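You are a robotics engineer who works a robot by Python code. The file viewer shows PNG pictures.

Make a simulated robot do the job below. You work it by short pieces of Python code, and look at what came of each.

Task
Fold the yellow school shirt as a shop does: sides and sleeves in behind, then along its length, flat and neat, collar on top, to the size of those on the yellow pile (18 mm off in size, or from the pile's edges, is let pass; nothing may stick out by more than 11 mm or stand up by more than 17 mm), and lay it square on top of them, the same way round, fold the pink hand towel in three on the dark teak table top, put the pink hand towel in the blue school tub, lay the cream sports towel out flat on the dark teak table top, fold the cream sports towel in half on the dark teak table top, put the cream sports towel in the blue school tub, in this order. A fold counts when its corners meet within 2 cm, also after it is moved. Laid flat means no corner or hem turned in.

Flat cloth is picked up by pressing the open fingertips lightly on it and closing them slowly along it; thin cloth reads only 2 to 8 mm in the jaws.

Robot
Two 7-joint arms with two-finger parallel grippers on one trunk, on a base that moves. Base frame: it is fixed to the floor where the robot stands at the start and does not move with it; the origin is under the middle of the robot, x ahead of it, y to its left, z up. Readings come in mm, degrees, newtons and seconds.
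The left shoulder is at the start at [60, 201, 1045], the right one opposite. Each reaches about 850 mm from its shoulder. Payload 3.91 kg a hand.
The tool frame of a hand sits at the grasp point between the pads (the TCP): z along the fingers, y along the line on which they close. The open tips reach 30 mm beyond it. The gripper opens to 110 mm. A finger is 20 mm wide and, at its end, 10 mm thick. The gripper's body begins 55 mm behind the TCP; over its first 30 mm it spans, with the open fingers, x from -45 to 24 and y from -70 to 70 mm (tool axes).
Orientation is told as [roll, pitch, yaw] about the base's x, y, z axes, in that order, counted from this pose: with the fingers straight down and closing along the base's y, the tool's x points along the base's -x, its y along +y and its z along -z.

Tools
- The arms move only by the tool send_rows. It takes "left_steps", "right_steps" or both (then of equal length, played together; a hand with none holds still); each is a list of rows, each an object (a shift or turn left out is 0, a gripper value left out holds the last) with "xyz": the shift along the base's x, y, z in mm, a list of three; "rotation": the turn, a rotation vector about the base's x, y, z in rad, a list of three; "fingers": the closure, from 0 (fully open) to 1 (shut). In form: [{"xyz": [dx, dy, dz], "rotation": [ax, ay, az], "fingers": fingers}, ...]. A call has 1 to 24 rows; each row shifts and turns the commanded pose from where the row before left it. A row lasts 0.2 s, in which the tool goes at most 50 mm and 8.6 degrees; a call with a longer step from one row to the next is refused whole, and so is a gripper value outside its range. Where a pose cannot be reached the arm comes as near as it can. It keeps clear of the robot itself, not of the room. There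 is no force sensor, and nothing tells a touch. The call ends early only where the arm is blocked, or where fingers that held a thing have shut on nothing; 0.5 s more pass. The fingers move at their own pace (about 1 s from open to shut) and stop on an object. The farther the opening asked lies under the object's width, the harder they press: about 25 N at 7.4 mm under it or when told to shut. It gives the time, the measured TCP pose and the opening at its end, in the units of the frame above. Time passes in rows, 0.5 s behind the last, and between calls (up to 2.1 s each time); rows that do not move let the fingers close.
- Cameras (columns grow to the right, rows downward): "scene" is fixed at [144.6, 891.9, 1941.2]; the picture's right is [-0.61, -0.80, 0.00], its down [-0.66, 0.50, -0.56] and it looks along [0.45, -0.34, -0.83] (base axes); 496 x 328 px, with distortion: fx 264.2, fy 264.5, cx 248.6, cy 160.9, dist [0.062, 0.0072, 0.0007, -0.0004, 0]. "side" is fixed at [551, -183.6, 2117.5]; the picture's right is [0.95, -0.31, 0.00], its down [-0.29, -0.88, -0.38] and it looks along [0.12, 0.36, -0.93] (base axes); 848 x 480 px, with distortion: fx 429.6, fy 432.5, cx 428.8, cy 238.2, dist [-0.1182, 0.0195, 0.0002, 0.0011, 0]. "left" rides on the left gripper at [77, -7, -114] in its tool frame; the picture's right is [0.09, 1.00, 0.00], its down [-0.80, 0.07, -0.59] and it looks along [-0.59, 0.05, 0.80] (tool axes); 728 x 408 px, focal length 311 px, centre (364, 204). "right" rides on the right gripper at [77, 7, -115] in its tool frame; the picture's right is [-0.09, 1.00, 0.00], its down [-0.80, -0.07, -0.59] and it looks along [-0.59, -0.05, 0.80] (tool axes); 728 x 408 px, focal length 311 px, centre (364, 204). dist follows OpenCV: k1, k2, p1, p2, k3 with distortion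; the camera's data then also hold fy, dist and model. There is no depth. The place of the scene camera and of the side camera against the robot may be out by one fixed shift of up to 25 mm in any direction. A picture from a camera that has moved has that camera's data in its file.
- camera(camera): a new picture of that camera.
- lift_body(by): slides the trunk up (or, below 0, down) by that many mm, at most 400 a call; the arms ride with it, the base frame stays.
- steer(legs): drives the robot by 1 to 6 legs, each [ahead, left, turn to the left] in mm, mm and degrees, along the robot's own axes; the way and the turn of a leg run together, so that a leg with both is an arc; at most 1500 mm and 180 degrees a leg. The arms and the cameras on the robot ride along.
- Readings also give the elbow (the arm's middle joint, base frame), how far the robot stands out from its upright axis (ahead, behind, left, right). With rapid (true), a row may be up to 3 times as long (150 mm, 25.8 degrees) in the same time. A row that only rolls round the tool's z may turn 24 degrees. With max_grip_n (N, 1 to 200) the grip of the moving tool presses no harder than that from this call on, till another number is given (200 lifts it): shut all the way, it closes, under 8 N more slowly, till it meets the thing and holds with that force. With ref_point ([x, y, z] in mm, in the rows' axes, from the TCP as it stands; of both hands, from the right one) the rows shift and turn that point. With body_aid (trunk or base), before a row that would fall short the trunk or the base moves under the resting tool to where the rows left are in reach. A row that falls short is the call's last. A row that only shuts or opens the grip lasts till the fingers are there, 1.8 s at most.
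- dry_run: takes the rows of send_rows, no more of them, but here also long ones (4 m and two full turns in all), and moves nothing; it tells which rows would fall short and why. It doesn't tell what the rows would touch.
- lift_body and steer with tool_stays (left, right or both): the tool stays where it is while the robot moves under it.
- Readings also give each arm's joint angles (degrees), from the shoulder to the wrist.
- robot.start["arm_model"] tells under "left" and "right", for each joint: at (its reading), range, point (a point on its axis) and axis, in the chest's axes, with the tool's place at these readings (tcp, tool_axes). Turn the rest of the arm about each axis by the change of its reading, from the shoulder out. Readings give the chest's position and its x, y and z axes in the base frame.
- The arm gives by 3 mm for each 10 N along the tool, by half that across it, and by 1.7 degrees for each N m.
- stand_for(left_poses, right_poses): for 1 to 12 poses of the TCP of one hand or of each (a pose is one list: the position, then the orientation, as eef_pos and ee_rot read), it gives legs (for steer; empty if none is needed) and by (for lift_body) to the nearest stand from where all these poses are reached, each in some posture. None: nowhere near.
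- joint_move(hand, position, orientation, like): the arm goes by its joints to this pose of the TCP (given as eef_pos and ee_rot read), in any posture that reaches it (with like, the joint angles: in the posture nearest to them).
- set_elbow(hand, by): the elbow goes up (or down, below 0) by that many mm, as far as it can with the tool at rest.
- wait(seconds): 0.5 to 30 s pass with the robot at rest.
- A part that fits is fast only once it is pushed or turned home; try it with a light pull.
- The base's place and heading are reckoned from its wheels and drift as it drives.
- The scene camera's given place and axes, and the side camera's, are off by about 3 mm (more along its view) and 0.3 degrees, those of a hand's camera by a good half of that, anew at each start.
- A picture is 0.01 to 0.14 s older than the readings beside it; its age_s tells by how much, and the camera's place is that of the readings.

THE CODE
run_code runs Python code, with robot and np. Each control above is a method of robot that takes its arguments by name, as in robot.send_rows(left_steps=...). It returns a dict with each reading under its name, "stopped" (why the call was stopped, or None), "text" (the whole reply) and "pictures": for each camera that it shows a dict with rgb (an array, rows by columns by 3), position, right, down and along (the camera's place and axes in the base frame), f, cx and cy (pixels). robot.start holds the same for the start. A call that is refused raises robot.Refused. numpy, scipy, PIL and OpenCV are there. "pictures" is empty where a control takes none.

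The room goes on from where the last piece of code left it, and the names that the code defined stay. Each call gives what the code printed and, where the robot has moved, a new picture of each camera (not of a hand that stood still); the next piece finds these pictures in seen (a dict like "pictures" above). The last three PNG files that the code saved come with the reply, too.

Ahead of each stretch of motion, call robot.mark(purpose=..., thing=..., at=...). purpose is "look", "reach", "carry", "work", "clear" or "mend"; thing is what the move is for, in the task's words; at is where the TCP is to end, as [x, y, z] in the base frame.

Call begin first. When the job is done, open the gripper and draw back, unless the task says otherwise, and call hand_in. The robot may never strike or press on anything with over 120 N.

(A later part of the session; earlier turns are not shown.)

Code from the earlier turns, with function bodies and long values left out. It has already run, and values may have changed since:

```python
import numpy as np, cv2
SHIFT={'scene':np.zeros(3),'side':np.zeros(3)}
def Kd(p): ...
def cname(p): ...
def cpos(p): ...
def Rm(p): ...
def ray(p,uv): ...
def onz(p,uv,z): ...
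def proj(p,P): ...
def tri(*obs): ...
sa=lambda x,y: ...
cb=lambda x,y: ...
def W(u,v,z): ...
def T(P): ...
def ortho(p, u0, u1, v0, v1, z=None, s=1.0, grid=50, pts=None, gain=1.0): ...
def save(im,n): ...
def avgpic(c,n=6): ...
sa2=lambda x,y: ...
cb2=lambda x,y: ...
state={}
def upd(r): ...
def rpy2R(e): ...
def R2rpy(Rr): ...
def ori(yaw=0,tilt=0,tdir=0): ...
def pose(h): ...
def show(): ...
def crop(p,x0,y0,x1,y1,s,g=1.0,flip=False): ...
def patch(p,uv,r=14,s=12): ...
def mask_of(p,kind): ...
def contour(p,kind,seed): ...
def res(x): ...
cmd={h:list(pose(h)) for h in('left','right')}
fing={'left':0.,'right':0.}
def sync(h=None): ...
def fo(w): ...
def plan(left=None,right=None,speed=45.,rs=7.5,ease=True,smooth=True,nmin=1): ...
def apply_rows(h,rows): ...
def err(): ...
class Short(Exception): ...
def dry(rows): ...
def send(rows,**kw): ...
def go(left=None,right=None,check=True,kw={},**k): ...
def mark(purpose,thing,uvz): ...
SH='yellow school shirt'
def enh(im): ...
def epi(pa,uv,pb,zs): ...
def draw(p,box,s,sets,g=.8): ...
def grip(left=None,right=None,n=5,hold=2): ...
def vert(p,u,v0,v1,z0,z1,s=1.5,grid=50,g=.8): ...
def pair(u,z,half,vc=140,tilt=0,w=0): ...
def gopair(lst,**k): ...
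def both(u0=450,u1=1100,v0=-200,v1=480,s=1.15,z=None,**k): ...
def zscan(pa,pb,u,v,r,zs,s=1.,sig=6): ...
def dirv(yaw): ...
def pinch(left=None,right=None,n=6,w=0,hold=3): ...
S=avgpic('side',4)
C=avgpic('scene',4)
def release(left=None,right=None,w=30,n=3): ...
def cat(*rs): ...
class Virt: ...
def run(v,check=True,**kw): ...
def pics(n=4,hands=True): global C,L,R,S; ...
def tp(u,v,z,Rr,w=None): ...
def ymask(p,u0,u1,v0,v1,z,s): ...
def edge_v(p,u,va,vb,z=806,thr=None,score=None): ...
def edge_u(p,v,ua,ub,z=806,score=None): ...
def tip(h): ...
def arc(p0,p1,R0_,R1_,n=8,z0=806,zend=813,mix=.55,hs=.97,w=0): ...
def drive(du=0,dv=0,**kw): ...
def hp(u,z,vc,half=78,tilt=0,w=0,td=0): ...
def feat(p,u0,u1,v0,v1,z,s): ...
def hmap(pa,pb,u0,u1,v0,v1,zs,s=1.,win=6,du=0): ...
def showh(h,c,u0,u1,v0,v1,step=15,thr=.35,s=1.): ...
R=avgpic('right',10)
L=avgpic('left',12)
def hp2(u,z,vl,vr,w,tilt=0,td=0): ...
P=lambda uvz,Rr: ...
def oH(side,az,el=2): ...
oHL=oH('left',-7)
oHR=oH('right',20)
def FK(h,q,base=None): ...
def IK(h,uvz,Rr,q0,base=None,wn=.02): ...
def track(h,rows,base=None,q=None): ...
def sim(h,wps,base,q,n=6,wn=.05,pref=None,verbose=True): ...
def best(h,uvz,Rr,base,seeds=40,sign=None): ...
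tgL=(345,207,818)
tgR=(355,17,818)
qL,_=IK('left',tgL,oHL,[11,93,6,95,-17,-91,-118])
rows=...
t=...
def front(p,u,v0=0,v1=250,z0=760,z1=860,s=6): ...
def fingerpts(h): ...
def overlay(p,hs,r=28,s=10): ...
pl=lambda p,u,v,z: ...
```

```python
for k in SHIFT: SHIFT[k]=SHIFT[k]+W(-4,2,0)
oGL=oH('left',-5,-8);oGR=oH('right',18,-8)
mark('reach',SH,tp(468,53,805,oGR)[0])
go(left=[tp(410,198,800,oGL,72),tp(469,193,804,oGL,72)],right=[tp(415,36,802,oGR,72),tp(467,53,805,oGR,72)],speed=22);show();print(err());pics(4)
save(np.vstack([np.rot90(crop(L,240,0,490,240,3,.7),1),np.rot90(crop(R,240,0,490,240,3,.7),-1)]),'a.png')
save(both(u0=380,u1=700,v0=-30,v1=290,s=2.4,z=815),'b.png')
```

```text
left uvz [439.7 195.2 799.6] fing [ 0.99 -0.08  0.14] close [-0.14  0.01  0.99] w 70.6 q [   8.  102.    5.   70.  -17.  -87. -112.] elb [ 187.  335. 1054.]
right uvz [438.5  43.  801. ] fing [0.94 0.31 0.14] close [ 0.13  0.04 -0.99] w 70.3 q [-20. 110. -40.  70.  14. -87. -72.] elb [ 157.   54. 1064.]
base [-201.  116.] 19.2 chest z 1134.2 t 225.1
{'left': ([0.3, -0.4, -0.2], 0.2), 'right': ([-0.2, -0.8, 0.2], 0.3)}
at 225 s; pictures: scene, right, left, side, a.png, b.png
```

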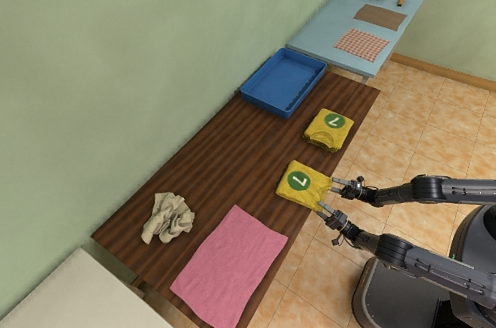

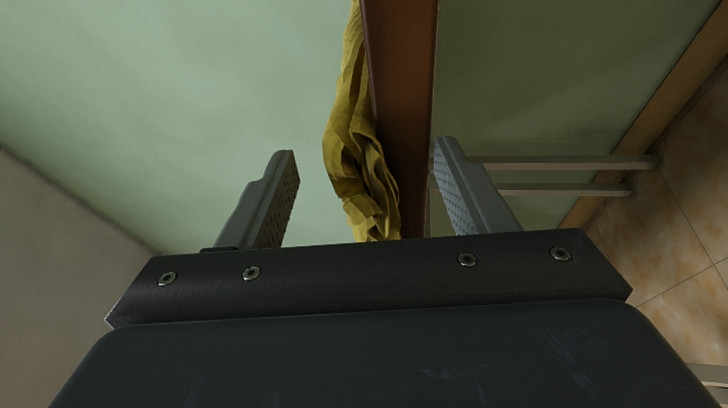

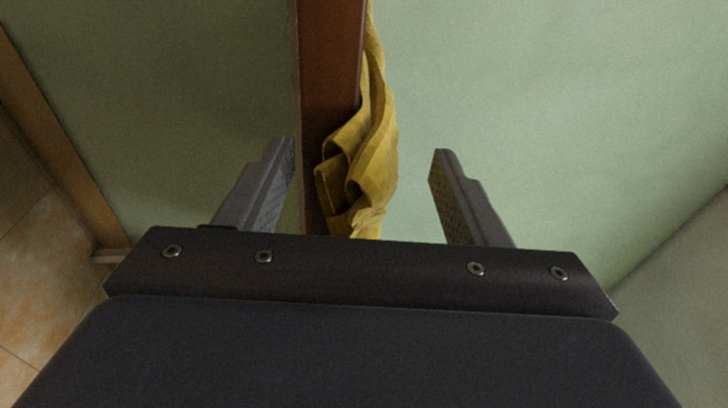

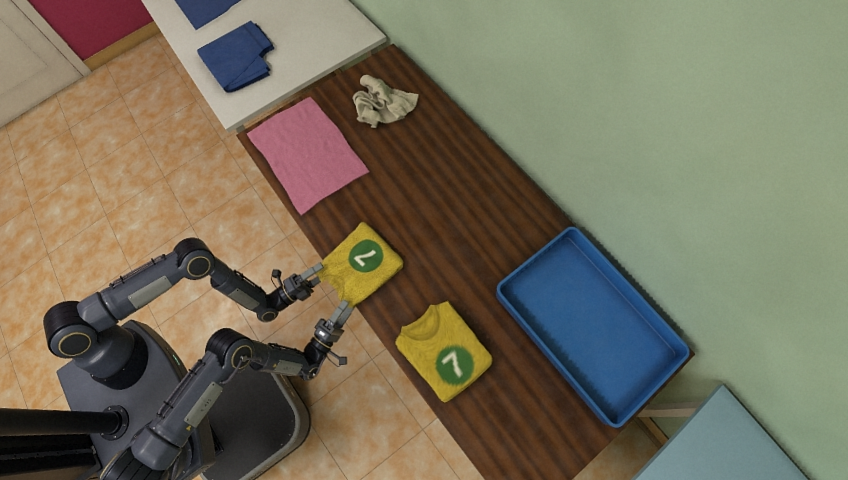

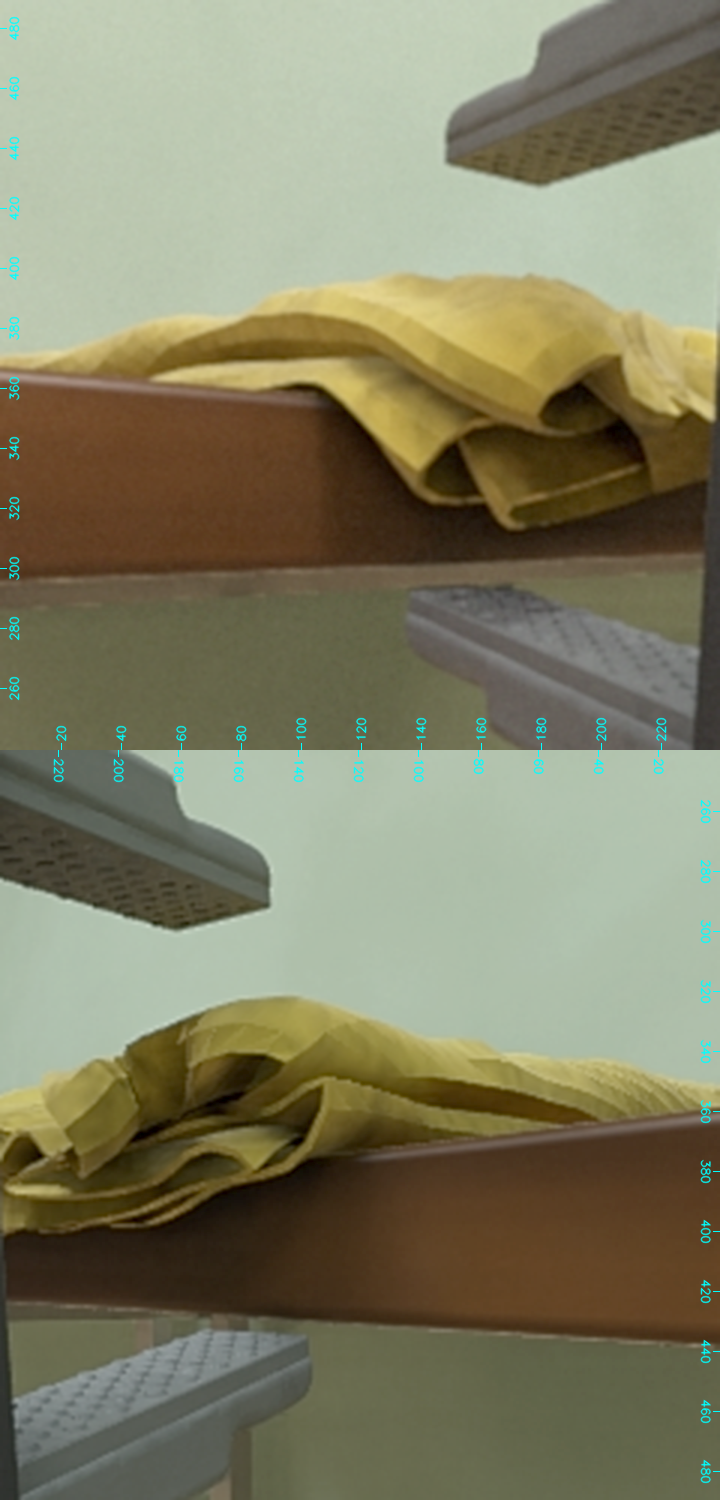

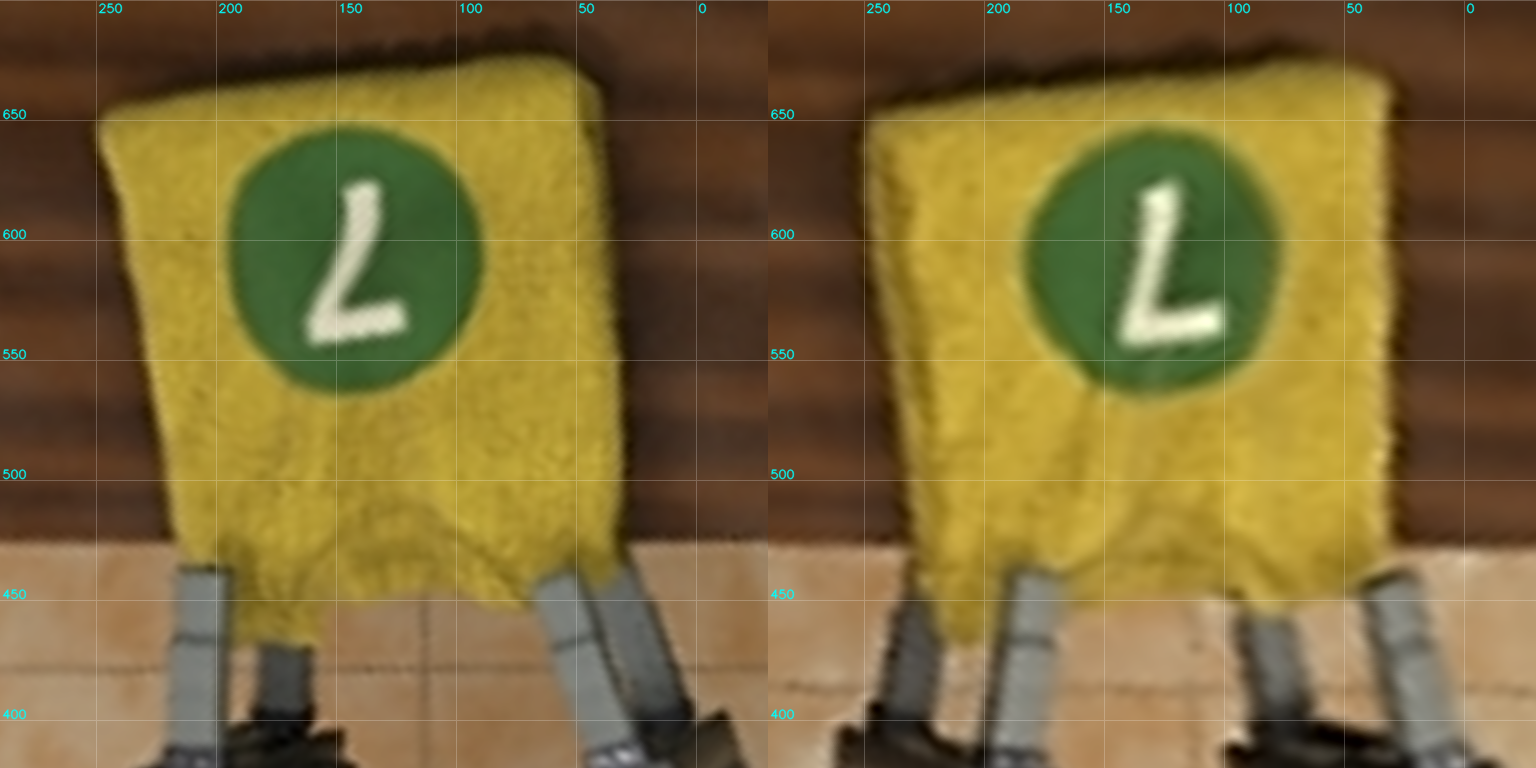

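```python
import inspect
show()
pics(2,('left','right'))
im=both(380,900,-450,330,1.0,820)
save(im,'a.png')
```

```text
left uvz [439.7 195.2 799.6] fing [ 0.99 -0.08  0.14] close [-0.14  0.01  0.99] w 70.6 q [   8.  102.    5.   70.  -17.  -87. -112.] elb [ 187.  335. 1054.]
right uvz [438.5  43.  801. ] fing [0.94 0.31 0.14] close [ 0.13  0.04 -0.99] w 70.3 q [-20. 110. -40.  70.  14. -87. -72.] elb [ 157.   54. 1064.]
base [-201.  116.] 19.2 chest z 1134.2 t 225.1
at 225 s; pictures: a.png
```

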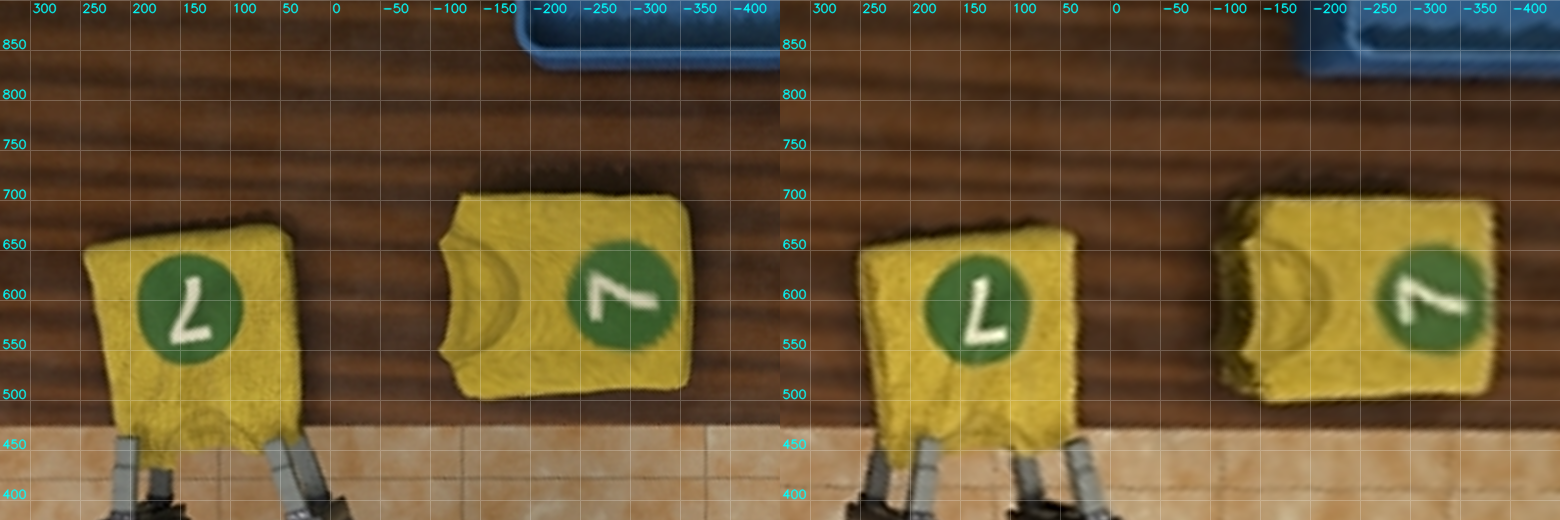

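```python
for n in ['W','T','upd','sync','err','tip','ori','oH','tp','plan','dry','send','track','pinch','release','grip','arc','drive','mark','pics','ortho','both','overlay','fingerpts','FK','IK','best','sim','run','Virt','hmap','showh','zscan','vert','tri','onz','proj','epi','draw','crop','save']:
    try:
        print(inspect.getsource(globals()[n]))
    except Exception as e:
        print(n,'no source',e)
import numpy as np
from PIL import Image
save(np.vstack([L['rgb'],R['rgb']]),'a.png')
```

```text
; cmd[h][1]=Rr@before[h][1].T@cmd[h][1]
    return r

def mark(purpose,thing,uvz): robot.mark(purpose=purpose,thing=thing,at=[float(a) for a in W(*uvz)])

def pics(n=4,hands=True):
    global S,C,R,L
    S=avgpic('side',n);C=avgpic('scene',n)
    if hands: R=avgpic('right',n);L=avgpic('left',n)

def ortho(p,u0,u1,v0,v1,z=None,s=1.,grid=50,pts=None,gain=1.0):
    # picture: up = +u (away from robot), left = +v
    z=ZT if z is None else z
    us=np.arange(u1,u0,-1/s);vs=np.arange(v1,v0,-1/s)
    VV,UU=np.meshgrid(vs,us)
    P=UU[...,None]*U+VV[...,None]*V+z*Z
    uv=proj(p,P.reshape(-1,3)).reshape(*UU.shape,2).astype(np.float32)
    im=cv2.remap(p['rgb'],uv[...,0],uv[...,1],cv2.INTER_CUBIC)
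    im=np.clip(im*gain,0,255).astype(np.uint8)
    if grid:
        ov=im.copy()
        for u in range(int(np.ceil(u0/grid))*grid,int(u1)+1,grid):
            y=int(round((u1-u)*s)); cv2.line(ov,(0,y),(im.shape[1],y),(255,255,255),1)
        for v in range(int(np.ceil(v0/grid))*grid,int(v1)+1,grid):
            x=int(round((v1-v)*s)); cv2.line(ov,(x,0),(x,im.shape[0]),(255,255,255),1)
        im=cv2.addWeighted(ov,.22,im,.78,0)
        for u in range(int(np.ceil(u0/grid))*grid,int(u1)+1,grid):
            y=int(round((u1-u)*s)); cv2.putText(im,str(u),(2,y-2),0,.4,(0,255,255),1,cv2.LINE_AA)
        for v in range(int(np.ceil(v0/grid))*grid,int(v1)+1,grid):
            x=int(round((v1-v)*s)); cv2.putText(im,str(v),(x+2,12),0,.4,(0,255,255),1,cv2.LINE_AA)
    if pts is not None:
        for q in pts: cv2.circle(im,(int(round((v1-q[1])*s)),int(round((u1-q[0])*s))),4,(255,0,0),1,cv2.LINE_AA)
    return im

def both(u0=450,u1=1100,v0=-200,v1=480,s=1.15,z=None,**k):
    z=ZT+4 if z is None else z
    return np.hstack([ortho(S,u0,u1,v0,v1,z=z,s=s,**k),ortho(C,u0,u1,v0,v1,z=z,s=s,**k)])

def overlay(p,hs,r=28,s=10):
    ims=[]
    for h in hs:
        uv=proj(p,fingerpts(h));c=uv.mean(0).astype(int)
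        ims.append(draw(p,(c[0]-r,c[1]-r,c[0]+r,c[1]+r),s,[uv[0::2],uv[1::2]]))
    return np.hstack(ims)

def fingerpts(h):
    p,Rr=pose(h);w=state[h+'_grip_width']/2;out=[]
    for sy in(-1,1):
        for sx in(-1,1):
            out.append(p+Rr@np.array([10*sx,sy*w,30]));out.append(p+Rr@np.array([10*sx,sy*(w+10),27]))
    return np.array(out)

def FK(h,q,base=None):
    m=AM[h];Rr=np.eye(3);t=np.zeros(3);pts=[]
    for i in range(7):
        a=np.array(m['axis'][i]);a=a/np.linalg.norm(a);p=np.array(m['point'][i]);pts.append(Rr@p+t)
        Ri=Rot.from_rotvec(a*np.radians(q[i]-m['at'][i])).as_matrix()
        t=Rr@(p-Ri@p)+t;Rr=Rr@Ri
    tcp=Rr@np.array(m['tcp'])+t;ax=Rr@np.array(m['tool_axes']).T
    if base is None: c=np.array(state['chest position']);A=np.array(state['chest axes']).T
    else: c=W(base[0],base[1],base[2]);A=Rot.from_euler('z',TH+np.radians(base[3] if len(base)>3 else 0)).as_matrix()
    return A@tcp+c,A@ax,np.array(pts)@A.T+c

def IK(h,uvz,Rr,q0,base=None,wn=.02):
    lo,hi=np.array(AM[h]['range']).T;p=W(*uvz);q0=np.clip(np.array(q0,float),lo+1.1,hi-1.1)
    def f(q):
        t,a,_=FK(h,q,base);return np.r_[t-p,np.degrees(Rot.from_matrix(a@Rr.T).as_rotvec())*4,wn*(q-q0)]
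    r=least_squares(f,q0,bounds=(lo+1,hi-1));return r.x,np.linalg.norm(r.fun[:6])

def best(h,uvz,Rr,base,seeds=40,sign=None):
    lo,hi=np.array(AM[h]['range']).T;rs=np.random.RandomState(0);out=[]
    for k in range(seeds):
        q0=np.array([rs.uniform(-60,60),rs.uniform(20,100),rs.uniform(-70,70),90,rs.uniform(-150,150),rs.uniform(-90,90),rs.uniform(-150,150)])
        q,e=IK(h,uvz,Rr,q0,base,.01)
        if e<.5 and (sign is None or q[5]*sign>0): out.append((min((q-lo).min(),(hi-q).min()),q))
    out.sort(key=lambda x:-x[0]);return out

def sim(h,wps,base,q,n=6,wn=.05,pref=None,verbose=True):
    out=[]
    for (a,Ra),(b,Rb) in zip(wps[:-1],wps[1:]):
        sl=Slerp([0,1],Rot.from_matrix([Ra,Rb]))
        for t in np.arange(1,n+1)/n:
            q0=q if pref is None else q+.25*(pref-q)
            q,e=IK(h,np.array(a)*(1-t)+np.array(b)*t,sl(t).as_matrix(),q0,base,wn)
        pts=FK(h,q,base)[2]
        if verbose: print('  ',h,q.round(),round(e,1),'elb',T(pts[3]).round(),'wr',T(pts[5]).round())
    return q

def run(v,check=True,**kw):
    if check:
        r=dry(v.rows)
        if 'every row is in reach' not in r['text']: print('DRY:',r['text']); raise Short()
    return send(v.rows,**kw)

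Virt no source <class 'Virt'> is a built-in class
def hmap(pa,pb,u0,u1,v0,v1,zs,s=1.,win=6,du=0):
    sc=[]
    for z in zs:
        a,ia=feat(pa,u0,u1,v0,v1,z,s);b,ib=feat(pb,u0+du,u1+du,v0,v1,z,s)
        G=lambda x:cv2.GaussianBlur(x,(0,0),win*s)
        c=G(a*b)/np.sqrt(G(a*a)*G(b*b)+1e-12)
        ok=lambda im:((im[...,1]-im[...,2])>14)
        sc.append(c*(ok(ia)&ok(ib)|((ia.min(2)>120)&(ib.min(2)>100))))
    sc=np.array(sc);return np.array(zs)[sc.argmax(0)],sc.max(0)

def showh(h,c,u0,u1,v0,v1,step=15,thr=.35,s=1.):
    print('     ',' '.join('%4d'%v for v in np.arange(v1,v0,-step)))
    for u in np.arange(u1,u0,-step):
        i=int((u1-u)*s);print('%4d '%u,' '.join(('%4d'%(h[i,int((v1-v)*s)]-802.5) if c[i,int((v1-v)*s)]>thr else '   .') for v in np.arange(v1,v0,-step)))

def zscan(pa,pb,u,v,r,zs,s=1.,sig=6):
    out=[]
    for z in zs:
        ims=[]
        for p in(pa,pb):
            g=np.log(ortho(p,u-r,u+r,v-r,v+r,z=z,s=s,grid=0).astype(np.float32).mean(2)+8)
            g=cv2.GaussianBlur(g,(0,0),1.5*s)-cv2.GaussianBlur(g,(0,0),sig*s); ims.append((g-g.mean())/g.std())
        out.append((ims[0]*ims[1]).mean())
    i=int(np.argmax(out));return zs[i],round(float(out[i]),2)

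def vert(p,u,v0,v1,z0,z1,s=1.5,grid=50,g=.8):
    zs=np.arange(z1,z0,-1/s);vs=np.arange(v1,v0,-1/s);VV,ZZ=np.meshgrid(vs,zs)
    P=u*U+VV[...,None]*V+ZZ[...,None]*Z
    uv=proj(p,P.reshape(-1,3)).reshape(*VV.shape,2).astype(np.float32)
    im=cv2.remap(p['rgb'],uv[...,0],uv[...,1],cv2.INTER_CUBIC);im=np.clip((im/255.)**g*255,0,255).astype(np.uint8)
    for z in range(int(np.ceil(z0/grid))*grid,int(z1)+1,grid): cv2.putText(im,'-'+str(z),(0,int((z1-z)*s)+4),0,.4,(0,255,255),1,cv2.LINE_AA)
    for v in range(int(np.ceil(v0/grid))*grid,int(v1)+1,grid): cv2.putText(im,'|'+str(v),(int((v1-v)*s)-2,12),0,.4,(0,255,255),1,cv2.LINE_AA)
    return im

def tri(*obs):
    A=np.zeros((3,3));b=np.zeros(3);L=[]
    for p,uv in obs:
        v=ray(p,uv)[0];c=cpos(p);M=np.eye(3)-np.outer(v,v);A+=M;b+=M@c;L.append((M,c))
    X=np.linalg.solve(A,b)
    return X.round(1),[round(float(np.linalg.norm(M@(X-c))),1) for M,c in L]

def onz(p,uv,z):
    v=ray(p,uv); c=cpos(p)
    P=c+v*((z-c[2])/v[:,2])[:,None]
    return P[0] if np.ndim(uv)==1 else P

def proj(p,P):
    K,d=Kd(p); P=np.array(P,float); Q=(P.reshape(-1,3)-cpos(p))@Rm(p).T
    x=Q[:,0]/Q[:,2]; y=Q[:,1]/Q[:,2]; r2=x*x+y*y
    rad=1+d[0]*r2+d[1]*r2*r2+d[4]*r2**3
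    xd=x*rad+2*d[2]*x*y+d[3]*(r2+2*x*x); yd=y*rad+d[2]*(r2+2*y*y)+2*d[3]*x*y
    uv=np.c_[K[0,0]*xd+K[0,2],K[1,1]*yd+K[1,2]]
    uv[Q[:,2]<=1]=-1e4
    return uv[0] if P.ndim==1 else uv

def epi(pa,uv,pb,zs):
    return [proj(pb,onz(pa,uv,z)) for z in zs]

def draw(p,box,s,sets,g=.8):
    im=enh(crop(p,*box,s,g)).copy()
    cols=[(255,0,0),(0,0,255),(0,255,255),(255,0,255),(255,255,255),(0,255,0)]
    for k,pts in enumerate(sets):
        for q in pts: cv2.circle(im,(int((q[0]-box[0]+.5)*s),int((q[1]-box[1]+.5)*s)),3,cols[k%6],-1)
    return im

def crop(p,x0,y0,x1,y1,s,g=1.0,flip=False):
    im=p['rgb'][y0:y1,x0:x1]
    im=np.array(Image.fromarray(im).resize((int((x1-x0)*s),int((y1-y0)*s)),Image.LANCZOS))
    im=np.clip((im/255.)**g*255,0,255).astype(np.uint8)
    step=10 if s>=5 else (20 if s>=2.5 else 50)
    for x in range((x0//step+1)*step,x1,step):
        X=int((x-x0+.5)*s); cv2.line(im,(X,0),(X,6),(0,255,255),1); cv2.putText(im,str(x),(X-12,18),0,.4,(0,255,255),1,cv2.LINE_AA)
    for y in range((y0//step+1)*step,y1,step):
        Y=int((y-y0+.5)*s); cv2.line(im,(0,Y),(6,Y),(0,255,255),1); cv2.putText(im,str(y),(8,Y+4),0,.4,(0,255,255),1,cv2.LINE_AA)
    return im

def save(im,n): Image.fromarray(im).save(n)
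at 225 s; pictures: a.png
```

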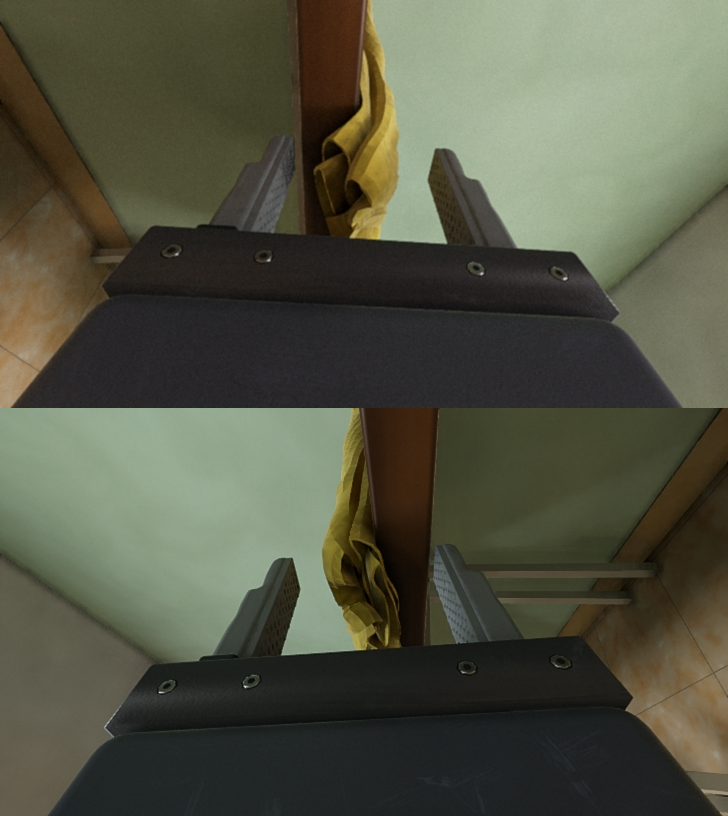

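```python
mark('reach',SH,(438,43,802))
pinch(left=(-1,0,2),right=(-1,0,2))
show();print(err())
print({k:v for k,v in state.items() if 'stand' in k or 'out' in k})
print(list(state.keys()))
pics(2)
save(np.vstack([L['rgb'],R['rgb']]),'a.png')
```

```text
time: 246.9
left_eef_pos: [351.6, 332.1, 786.4]
left_ee_rot: [95.4, -0.1, -75.4]
left_grip_width: 34.2
left_joint angles: [8.1, 101.4, 4.9, 71.2, -15.8, -85.7, -112.6]
left_elbow: [64.0, 380.0, 1056.0]
right_eef_pos: [401.4, 189.5, 786.5]
right_ee_rot: [-95.0, -0.5, 127.7]
right_grip_width: 34.3
right_joint angles: [-20.3, 109.7, -39.6, 71.0, 12.8, -85.2, -71.5]
right_elbow: [129.0, 104.0, 1065.0]
left joints allow a turn about the tool's z of: [80.0, -310.0]
right joints allow a turn about the tool's z of: [300.0, -110.0]
trunk travel left (down, up): [-579.0, 11.0]
robot x, y, heading: [-228.3, 42.3, 19.2]
stands out: [680.0, 290.0, 290.0, 290.0]
chest position: [-217.2, 46.4, 1133.8]
chest axes: [[0.9441, 0.3295, -0.0115], [-0.3295, 0.9442, -0.0006], [0.0106, 0.0044, 0.9999]]
{'left': ([3.9, 0.1, -15.4], 2.6), 'right': ([3.9, 0.8, -16.3], 3.0)}
Traceback (most recent call last):
  File "code88", line 2, in <module>
    pinch(left=(-1,0,2),right=(-1,0,2))
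    ~~~~~^^^^^^^^^^^^^^^^^^^^^^^^^^^^^^
  File "code30", line 12, in pinch
    return send(rows)
  File "code11", line 69, in send
    print(r['text']);print(e);sync();raise Short()
                                     ^^^^^^^^^^^^^
Short
at 247 s; pictures: scene, right, left, side
```

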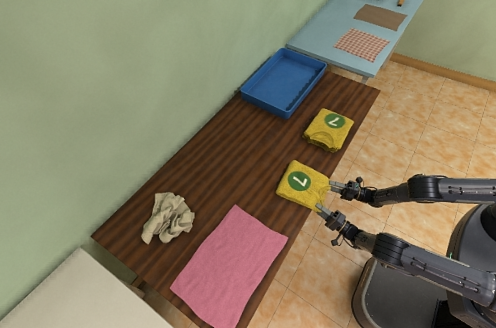

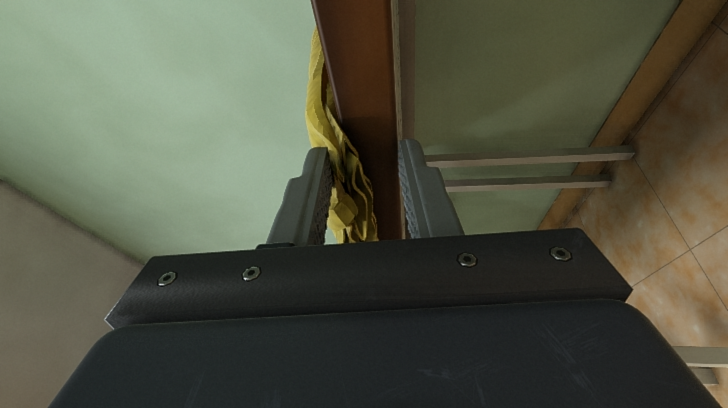

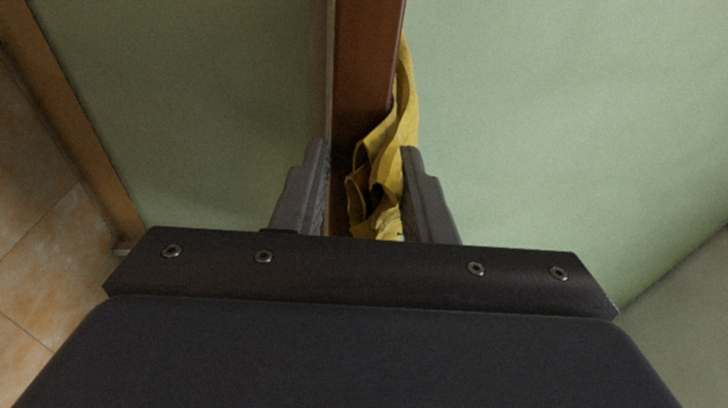

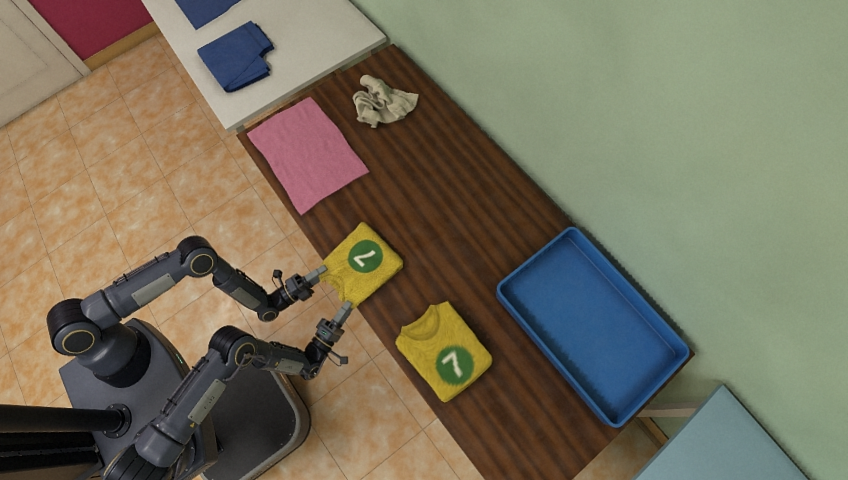

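```python
Lb,Rb=L,R
La,Ra=seen['left'],seen['right']
# restore the commanded pose (the robot still aims at it)
cmd['left']=[np.array([348.91,331.04,799.82])+W(-1,0,2),oGL.copy()]
cmd['right']=[np.array([398.95,187.76,800.83])+W(-1,0,2),oGR.copy()]
print(fing,err())
for h in('left','right'): print(h,T(fingerpts(h)).round(1).tolist())
def slope(p,uv):
    v=T(ray(p,uv)[0]);return T(cpos(p)),v[2]/v[0]
def prof(p,y,x0,x1):
    im=p['rgb'].astype(float)[y-3:y+4,x0:x1].mean(0)
    g=np.linalg.norm(np.diff(im,axis=0),axis=1)
    idx=[i for i in range(1,len(g)-1) if g[i]>g[i-1] and g[i]>=g[i+1] and g[i]>3.5]
    return [(round(x0+i+.5+.5*(g[i-1]-g[i+1])/(g[i-1]-2*g[i]+g[i+1]),1),round(g[i])) for i in idx]
for nm,p in(('Lb',Lb),('La',La),('Rb',Rb),('Ra',Ra)):
    for y in(6,60):
        e=prof(p,y,280,450)
        print(nm,y,T(cpos(p)).round(1),[(x,g,round(slope(p,(x,y))[1],4)) for x,g in e])
save(np.hstack([crop(La,260,0,460,250,3,.6),crop(Ra,270,0,470,250,3,.6)]),'a.png')
```

```text
{'left': 1.0, 'right': 1.0} {'left': ([3.9, 0.1, -15.4], 2.6), 'right': ([3.9, 0.8, -16.3], 3.0)}
left [[472.8, 183.0, 772.2], [470.8, 183.2, 762.0], [474.5, 202.9, 772.2], [472.5, 203.1, 761.9], [469.6, 183.3, 806.3], [465.7, 183.7, 815.9], [471.3, 203.3, 806.2], [467.4, 203.6, 815.9]]
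right [[465.5, 62.8, 806.3], [461.9, 61.6, 816.0], [471.8, 43.8, 806.1], [468.1, 42.6, 815.8], [468.3, 64.1, 772.1], [466.2, 63.5, 761.9], [474.5, 45.1, 771.9], [472.5, 44.5, 761.7]]
Lb 6 [334.3 280.9 776. ] [(np.float64(286.5), 11, np.float64(-0.0599)), (np.float64(296.4), 24, np.float64(-0.0337)), (np.float64(300.6), 6, np.float64(-0.0225)), (np.float64(306.4), 6, np.float64(-0.007)), (np.float64(320.4), 4, np.float64(0.0307)), (np.float64(329.7), 4, np.float64(0.056)), (np.float64(362.4), 51, np.float64(0.1461)), (np.float64(364.5), 42, np.float64(0.152)), (np.float64(366.7), 53, np.float64(0.1581)), (np.float64(370.4), 32, np.float64(0.1685)), (np.float64(413.5), 4, np.float64(0.2915)), (np.float64(433.4), 4, np.float64(0.3496))]
Lb 60 [334.3 280.9 776. ] [(np.float64(289.4), 10, np.float64(-0.0602)), (np.float64(291.6), 7, np.float64(-0.0537)), (np.float64(298.6), 23, np.float64(-0.0331)), (np.float64(303.1), 6, np.float64(-0.0198)), (np.float64(321.4), 4, np.float64(0.0347)), (np.float64(327.5), 4, np.float64(0.0531)), (np.float64(334.6), 4, np.float64(0.0746)), (np.float64(336.4), 4, np.float64(0.08)), (np.float64(357.7), 30, np.float64(0.1454)), (np.float64(362.2), 73, np.float64(0.1593)), (np.float64(366.4), 86, np.float64(0.1724)), (np.float64(375.9), 38, np.float64(0.2021)), (np.float64(381.8), 17, np.float64(0.2206)), (np.float64(384.4), 24, np.float64(0.2288)), (np.float64(389.3), 4, np.float64(0.2444)), (np.float64(398.3), 4, np.float64(0.273)), (np.float64(406.6), 4, np.float64(0.2997))]
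La 6 [335.9 281.2 768.3] [(np.float64(287.6), 4, np.float64(-0.1076)), (np.float64(294.6), 6, np.float64(-0.0889)), (np.float64(296.4), 5, np.float64(-0.0841)), (np.float64(299.5), 5, np.float64(-0.0758)), (np.float64(306.5), 5, np.float64(-0.057)), (np.float64(309.6), 7, np.float64(-0.0487)), (np.float64(315.4), 4, np.float64(-0.0331)), (np.float64(318.5), 4, np.float64(-0.0247)), (np.float64(322.5), 5, np.float64(-0.0139)), (np.float64(326.5), 20, np.float64(-0.003)), (np.float64(331.7), 10, np.float64(0.0111)), (np.float64(334.6), 41, np.float64(0.019)), (np.float64(340.3), 6, np.float64(0.0345)), (np.float64(346.7), 4, np.float64(0.052)), (np.float64(362.5), 5, np.float64(0.0954)), (np.float64(373.5), 4, np.float64(0.1258)), (np.float64(384.5), 5, np.float64(0.1564)), (np.float64(397.3), 4, np.float64(0.1922)), (np.float64(401.0), 46, np.float64(0.2025)), (np.float64(405.3), 66, np.float64(0.2146)), (np.float64(425.7), 4, np.float64(0.2723)), (np.float64(429.4), 4, np.float64(0.2828)), (np.float64(438.7), 4, np.float64(0.3093))]
La 60 [335.9 281.2 768.3] [(np.float64(305.5), 4, np.float64(-0.0634)), (np.float64(310.4), 6, np.float64(-0.0488)), (np.float64(312.5), 4, np.float64(-0.0425)), (np.float64(318.6), 4, np.float64(-0.0243)), (np.float64(321.2), 5, np.float64(-0.0165)), (np.float64(326.1), 19, np.float64(-0.0018)), (np.float64(329.4), 9, np.float64(0.0081)), (np.float64(333.0), 37, np.float64(0.019)), (np.float64(338.4), 9, np.float64(0.0353)), (np.float64(342.4), 7, np.float64(0.0474)), (np.float64(344.5), 5, np.float64(0.0538)), (np.float64(352.5), 5, np.float64(0.0781)), (np.float64(356.5), 4, np.float64(0.0903)), (np.float64(392.5), 33, np.float64(0.2013)), (np.float64(395.5), 26, np.float64(0.2106)), (np.float64(397.2), 15, np.float64(0.2159)), (np.float64(401.6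), 27, np.float64(0.2297)), (np.float64(407.0), 16, np.float64(0.2466)), (np.float64(409.6), 20, np.float64(0.2547)), (np.float64(411.4), 19, np.float64(0.2604)), (np.float64(416.4), 7, np.float64(0.2761)), (np.float64(444.4), 4, np.float64(0.365))]
Rb 6 [355.3 -65.5 778.1] [(np.float64(352.3), 27, np.float64(0.1916)), (np.float64(359.4), 55, np.float64(0.1704)), (np.float64(361.4), 39, np.float64(0.1645)), (np.float64(363.8), 39, np.float64(0.1574)), (np.float64(432.8), 7, np.float64(-0.0431)), (np.float64(437.5), 64, np.float64(-0.0565))]
Rb 60 [355.3 -65.5 778.1] [(np.float64(341.8), 21, np.float64(0.2539)), (np.float64(349.1), 23, np.float64(0.2286)), (np.float64(355.4), 48, np.float64(0.2069)), (np.float64(363.4), 53, np.float64(0.1795)), (np.float64(366.5), 32, np.float64(0.1689)), (np.float64(370.3), 29, np.float64(0.1559)), (np.float64(428.9), 8, np.float64(-0.0395)), (np.float64(430.2), 8, np.float64(-0.0438)), (np.float64(434.5), 56, np.float64(-0.0578))]
Ra 6 [357.8 -64.2 768.3] [(np.float64(311.4), 101, np.float64(0.2562)), (np.float64(313.3), 36, np.float64(0.2506)), (np.float64(315.8), 45, np.float64(0.2431)), (np.float64(382.8), 8, np.float64(0.0458)), (np.float64(385.1), 6, np.float64(0.0391)), (np.float64(390.4), 68, np.float64(0.0237)), (np.float64(392.6), 22, np.float64(0.0173)), (np.float64(395.8), 16, np.float64(0.008)), (np.float64(397.4), 29, np.float64(0.0033)), (np.float64(415.5), 8, np.float64(-0.0491))]
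Ra 60 [357.8 -64.2 768.3] [(np.float64(310.3), 26, np.float64(0.3037)), (np.float64(317.7), 32, np.float64(0.2783)), (np.float64(323.5), 72, np.float64(0.2585)), (np.float64(325.7), 28, np.float64(0.251)), (np.float64(328.4), 42, np.float64(0.2417)), (np.float64(388.6), 7, np.float64(0.0382)), (np.float64(393.3), 53, np.float64(0.0225)), (np.float64(395.0), 11, np.float64(0.0168)), (np.float64(399.5), 45, np.float64(0.0018)), (np.float64(401.4), 5, np.float64(-0.0045)), (np.float64(414.5), 13, np.float64(-0.048))]
at 247 s; pictures: a.png
```

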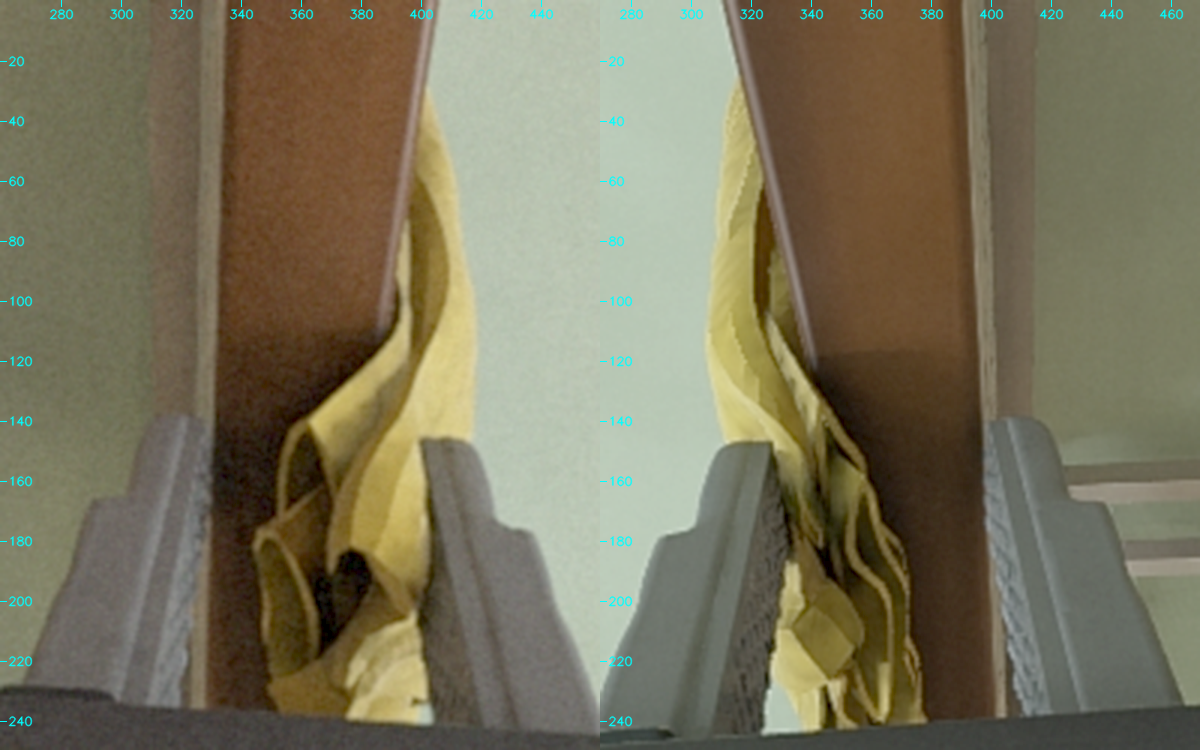

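```python
mark('mend',SH,(431,43,801))
rows={}
for h in('left','right'):
    rows[h]=[{'xyz':W(0,0,-.8).tolist(),'fingers':fo(72)}]*3+[{'xyz':W(-2.33,0,0).tolist(),'fingers':fo(72)}]*3
send(rows)
show();print(err(),tip('left'),tip('right'))
pics(4)
for nm,p in(('L',L),('R',R)):
    for y in(6,40):
        e=[a for a in prof(p,y,280,450) if a[1]>15]
        print(nm,y,T(cpos(p)).round(1),[(float(x),g,float(round(slope(p,(x,y))[1],4))) for x,g in e])
for h in('left','right'): print(h,T(fingerpts(h)).round(1).tolist())
save(np.hstack([crop(L,250,0,460,250,3,.6),crop(R,270,0,480,250,3,.6)]),'a.png')
save(np.hstack([ortho(S,400,540,-10,270,z=802,s=3,grid=20),ortho(C,400,540,-10,270,z=800,s=3,grid=20)]),'b.png')
save(overlay(S,['left','right']),'c.png')
```

```text
left uvz [430.8 195.8 799.3] fing [ 0.99 -0.08  0.14] close [-0.14  0.01  0.99] w 72.2 q [   8.  102.    5.   72.  -17.  -89. -112.] elb [ 187.  336. 1055.]
right uvz [430.2  43.6 800.1] fing [0.94 0.3  0.14] close [ 0.14  0.04 -0.99] w 72.3 q [-20. 110. -39.  71.  14. -88. -72.] elb [ 156.   56. 1064.]
base [-201.  116.] 19.2 chest z 1134.2 t 250.7
{'left': ([-0.6, 0.3, -0.1], 0.3), 'right': ([-0.5, -0.2, -0.3], 0.4)} [461.00545933 192.99426148 803.59519303] [459.00642575  52.99840974 804.60519303]
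L 6 [325.4 281.4 775.5] [(297.7, 25, -0.0286), (359.6, 50, 0.1399), (364.1, 44, 0.1524), (368.6, 38, 0.165)]
L 40 [325.4 281.4 775.5] [(298.7, 30, -0.0291), (356.8, 37, 0.1394), (359.5, 25, 0.1474), (374.0, 16, 0.1908), (376.6, 20, 0.1986)]
R 6 [346.5 -64.4 776.5] [(352.6, 32, 0.1951), (356.6, 22, 0.1832), (360.5, 41, 0.1716), (362.5, 40, 0.1656), (364.8, 42, 0.1588), (433.6, 58, -0.0406), (439.5, 18, -0.0573)]
R 40 [346.5 -64.4 776.5] [(344.2, 21, 0.2383), (352.8, 40, 0.2102), (359.5, 40, 0.1885), (364.4, 31, 0.1726), (366.3, 24, 0.1665), (368.8, 32, 0.1584), (431.5, 35, -0.0393)]
left [[464.7, 182.9, 767.9], [463.2, 183.0, 757.6], [466.4, 202.8, 767.9], [464.9, 202.9, 757.6], [454.3, 183.8, 839.4], [449.9, 184.2, 848.8], [456.0, 203.7, 839.4], [451.6, 204.1, 848.8]]
right [[450.5, 60.6, 840.2], [446.3, 59.3, 849.6], [456.6, 41.6, 840.2], [452.3, 40.2, 849.7], [460.5, 63.7, 768.6], [459.0, 63.2, 758.3], [466.5, 44.6, 768.7], [465.1, 44.1, 758.3]]
at 251 s; pictures: scene, right, left, side, a.png, b.png, c.png
```

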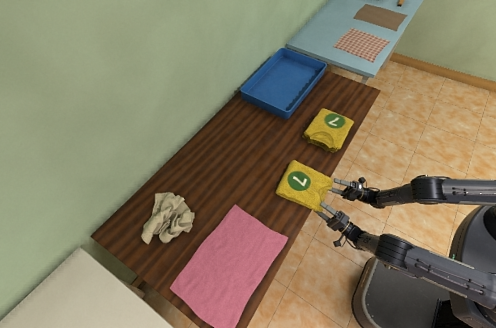

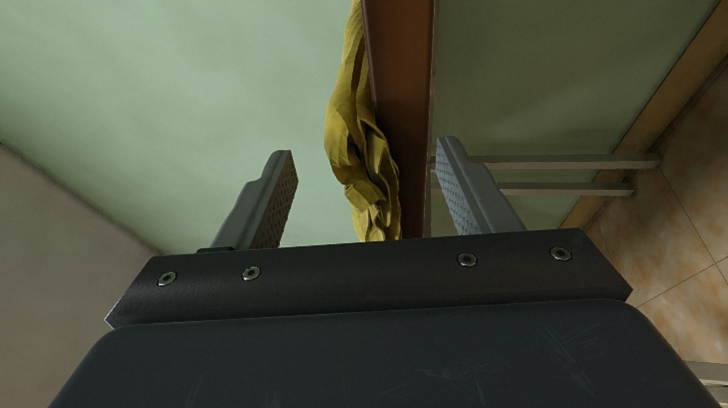

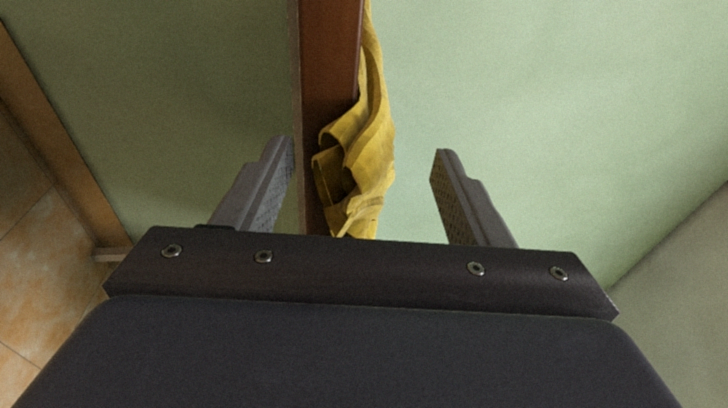

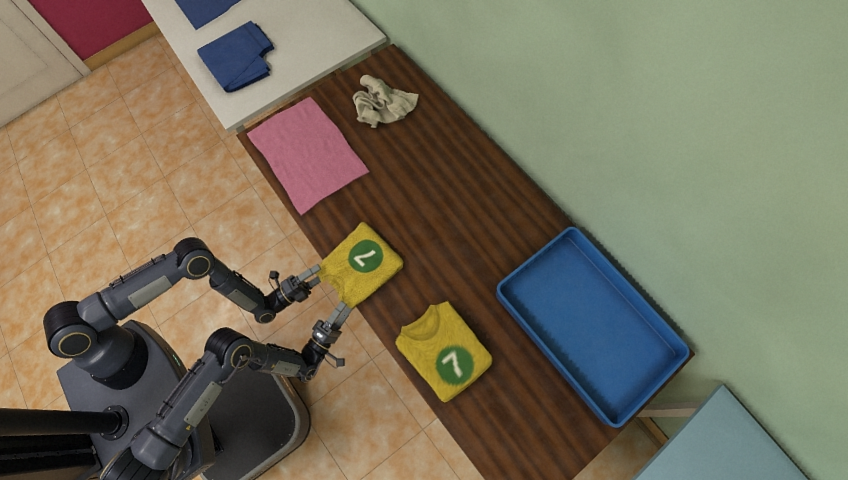

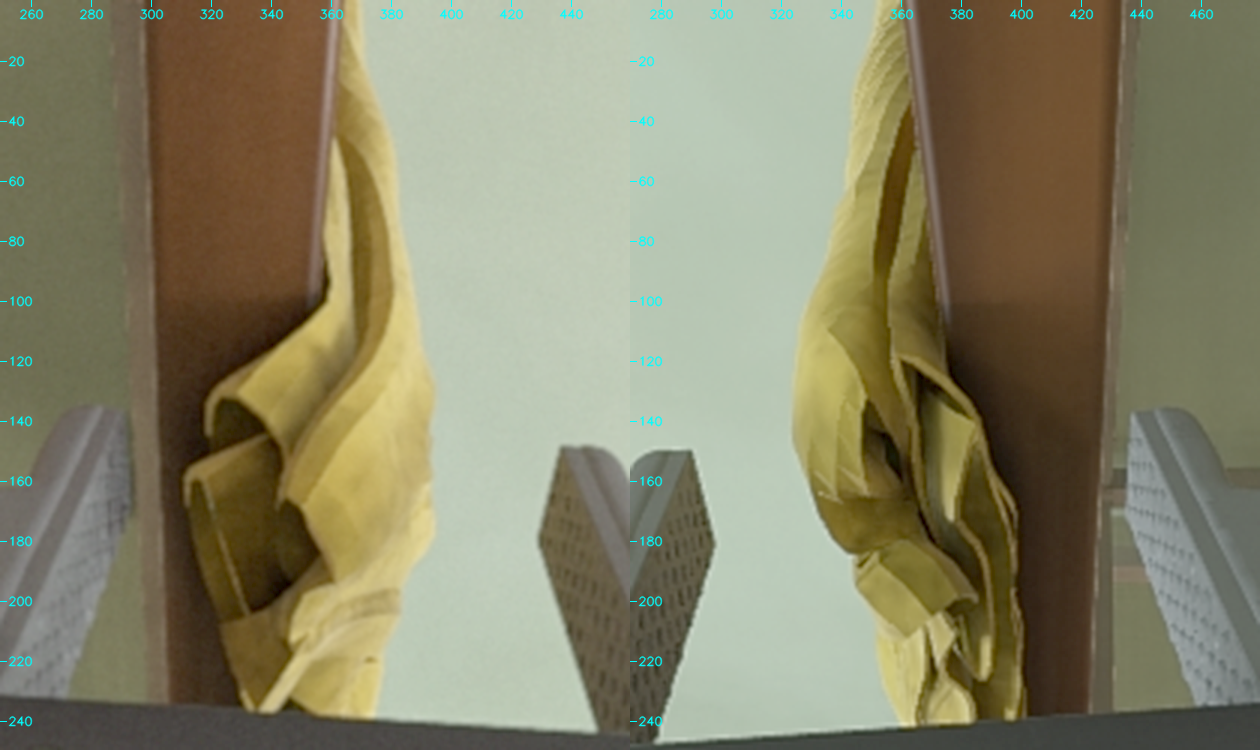

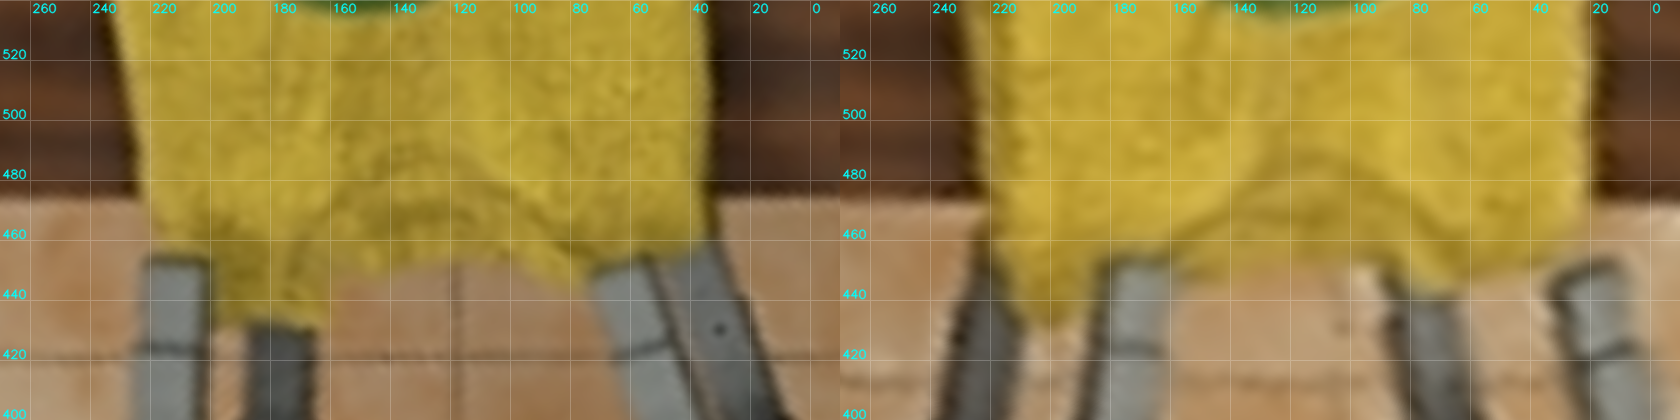

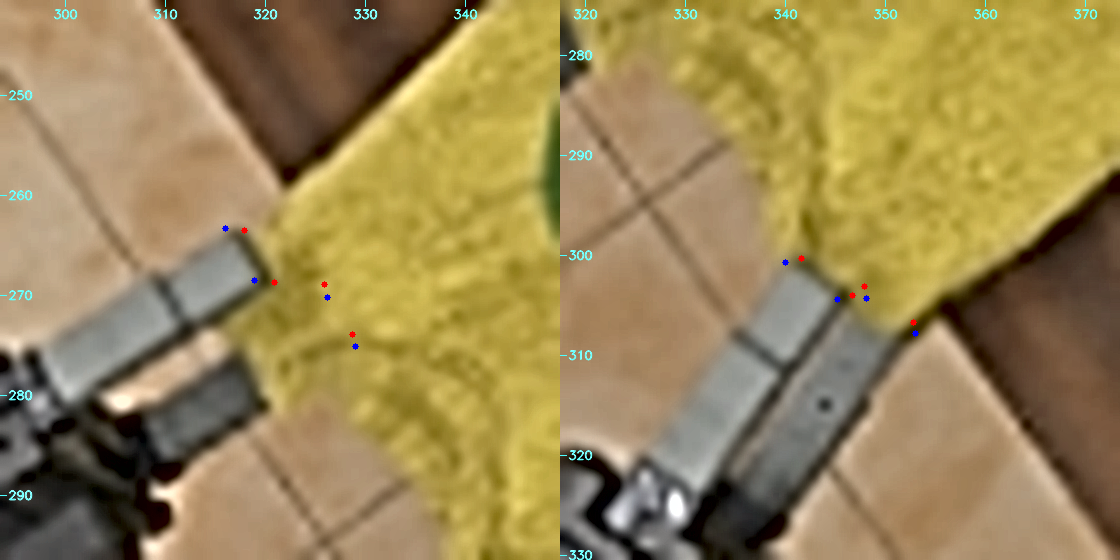

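```python
def lp(u,v,z,Rr,w):
    """waypoint from the lower pad's tip centre"""
    y=T(Rr[:,1]); y=y*np.sign(y[2])
    c=np.array([u,v,z])+y*w/2
    return tp(c[0],c[1],c[2],Rr,w)
mark('reach',SH,(450,50,840))
# A: pass the underside
go(left=[(T(cmd['left'][0])+[0,0,1],oGL,50)],right=[(T(cmd['right'][0])+[0,0,1],oGR,50)],nmin=3,check=False)
e=err();print(e,state['left_grip_width'],state['right_grip_width'])
if min(e['left'][0][2],e['right'][0][2])>-2.5:
    oL1,oR1=oH('left',-5,4),oH('right',16,4)
    go(left=[lp(468.5,193,783,oGL,50),lp(468.5,193,814,oL1,50),lp(478,192.5,815,oL1,50)],
       right=[lp(466.5,56,783,oGR,50),lp(466.5,56,814,oR1,50),lp(481,58,815,oR1,50)],speed=9,rs=3.5,smooth=False)
show();print(err())
pics(4)
save(np.hstack([crop(L,250,0,460,250,3,.6),crop(R,270,0,480,250,3,.6)]),'a.png')
save(np.hstack([ortho(S,400,700,-10,270,z=822,s=2.5,grid=20),ortho(C,400,700,-10,270,z=822,s=2.5,grid=20)]),'b.png')
```

```text
{'left': ([-0.0, 0.5, 0.8], 0.2), 'right': ([0.1, 0.5, 0.3], 0.3)} 50.2 50.3
left uvz [450.8 195.3 842.6] fing [ 0.99 -0.08 -0.06] close [ 0.06 -0.01  1.  ] w 50.2 q [   7.   88.    9.   83.   -9.  -76. -117.] elb [ 195.  355. 1130.]
right uvz [453.8  49.9 842.7] fing [ 0.96  0.27 -0.06] close [-0.06 -0.02 -1.  ] w 50.3 q [-27.  98. -40.  82.  10. -73. -70.] elb [ 155.   72. 1142.]
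base [-201.  116.] 19.2 chest z 1133.8 t 254.5
{'left': ([0.8, 0.4, 0.6], 0.5), 'right': ([-0.1, -0.3, 0.7], 0.5)}
at 255 s; pictures: scene, right, left, side, a.png, b.png
```

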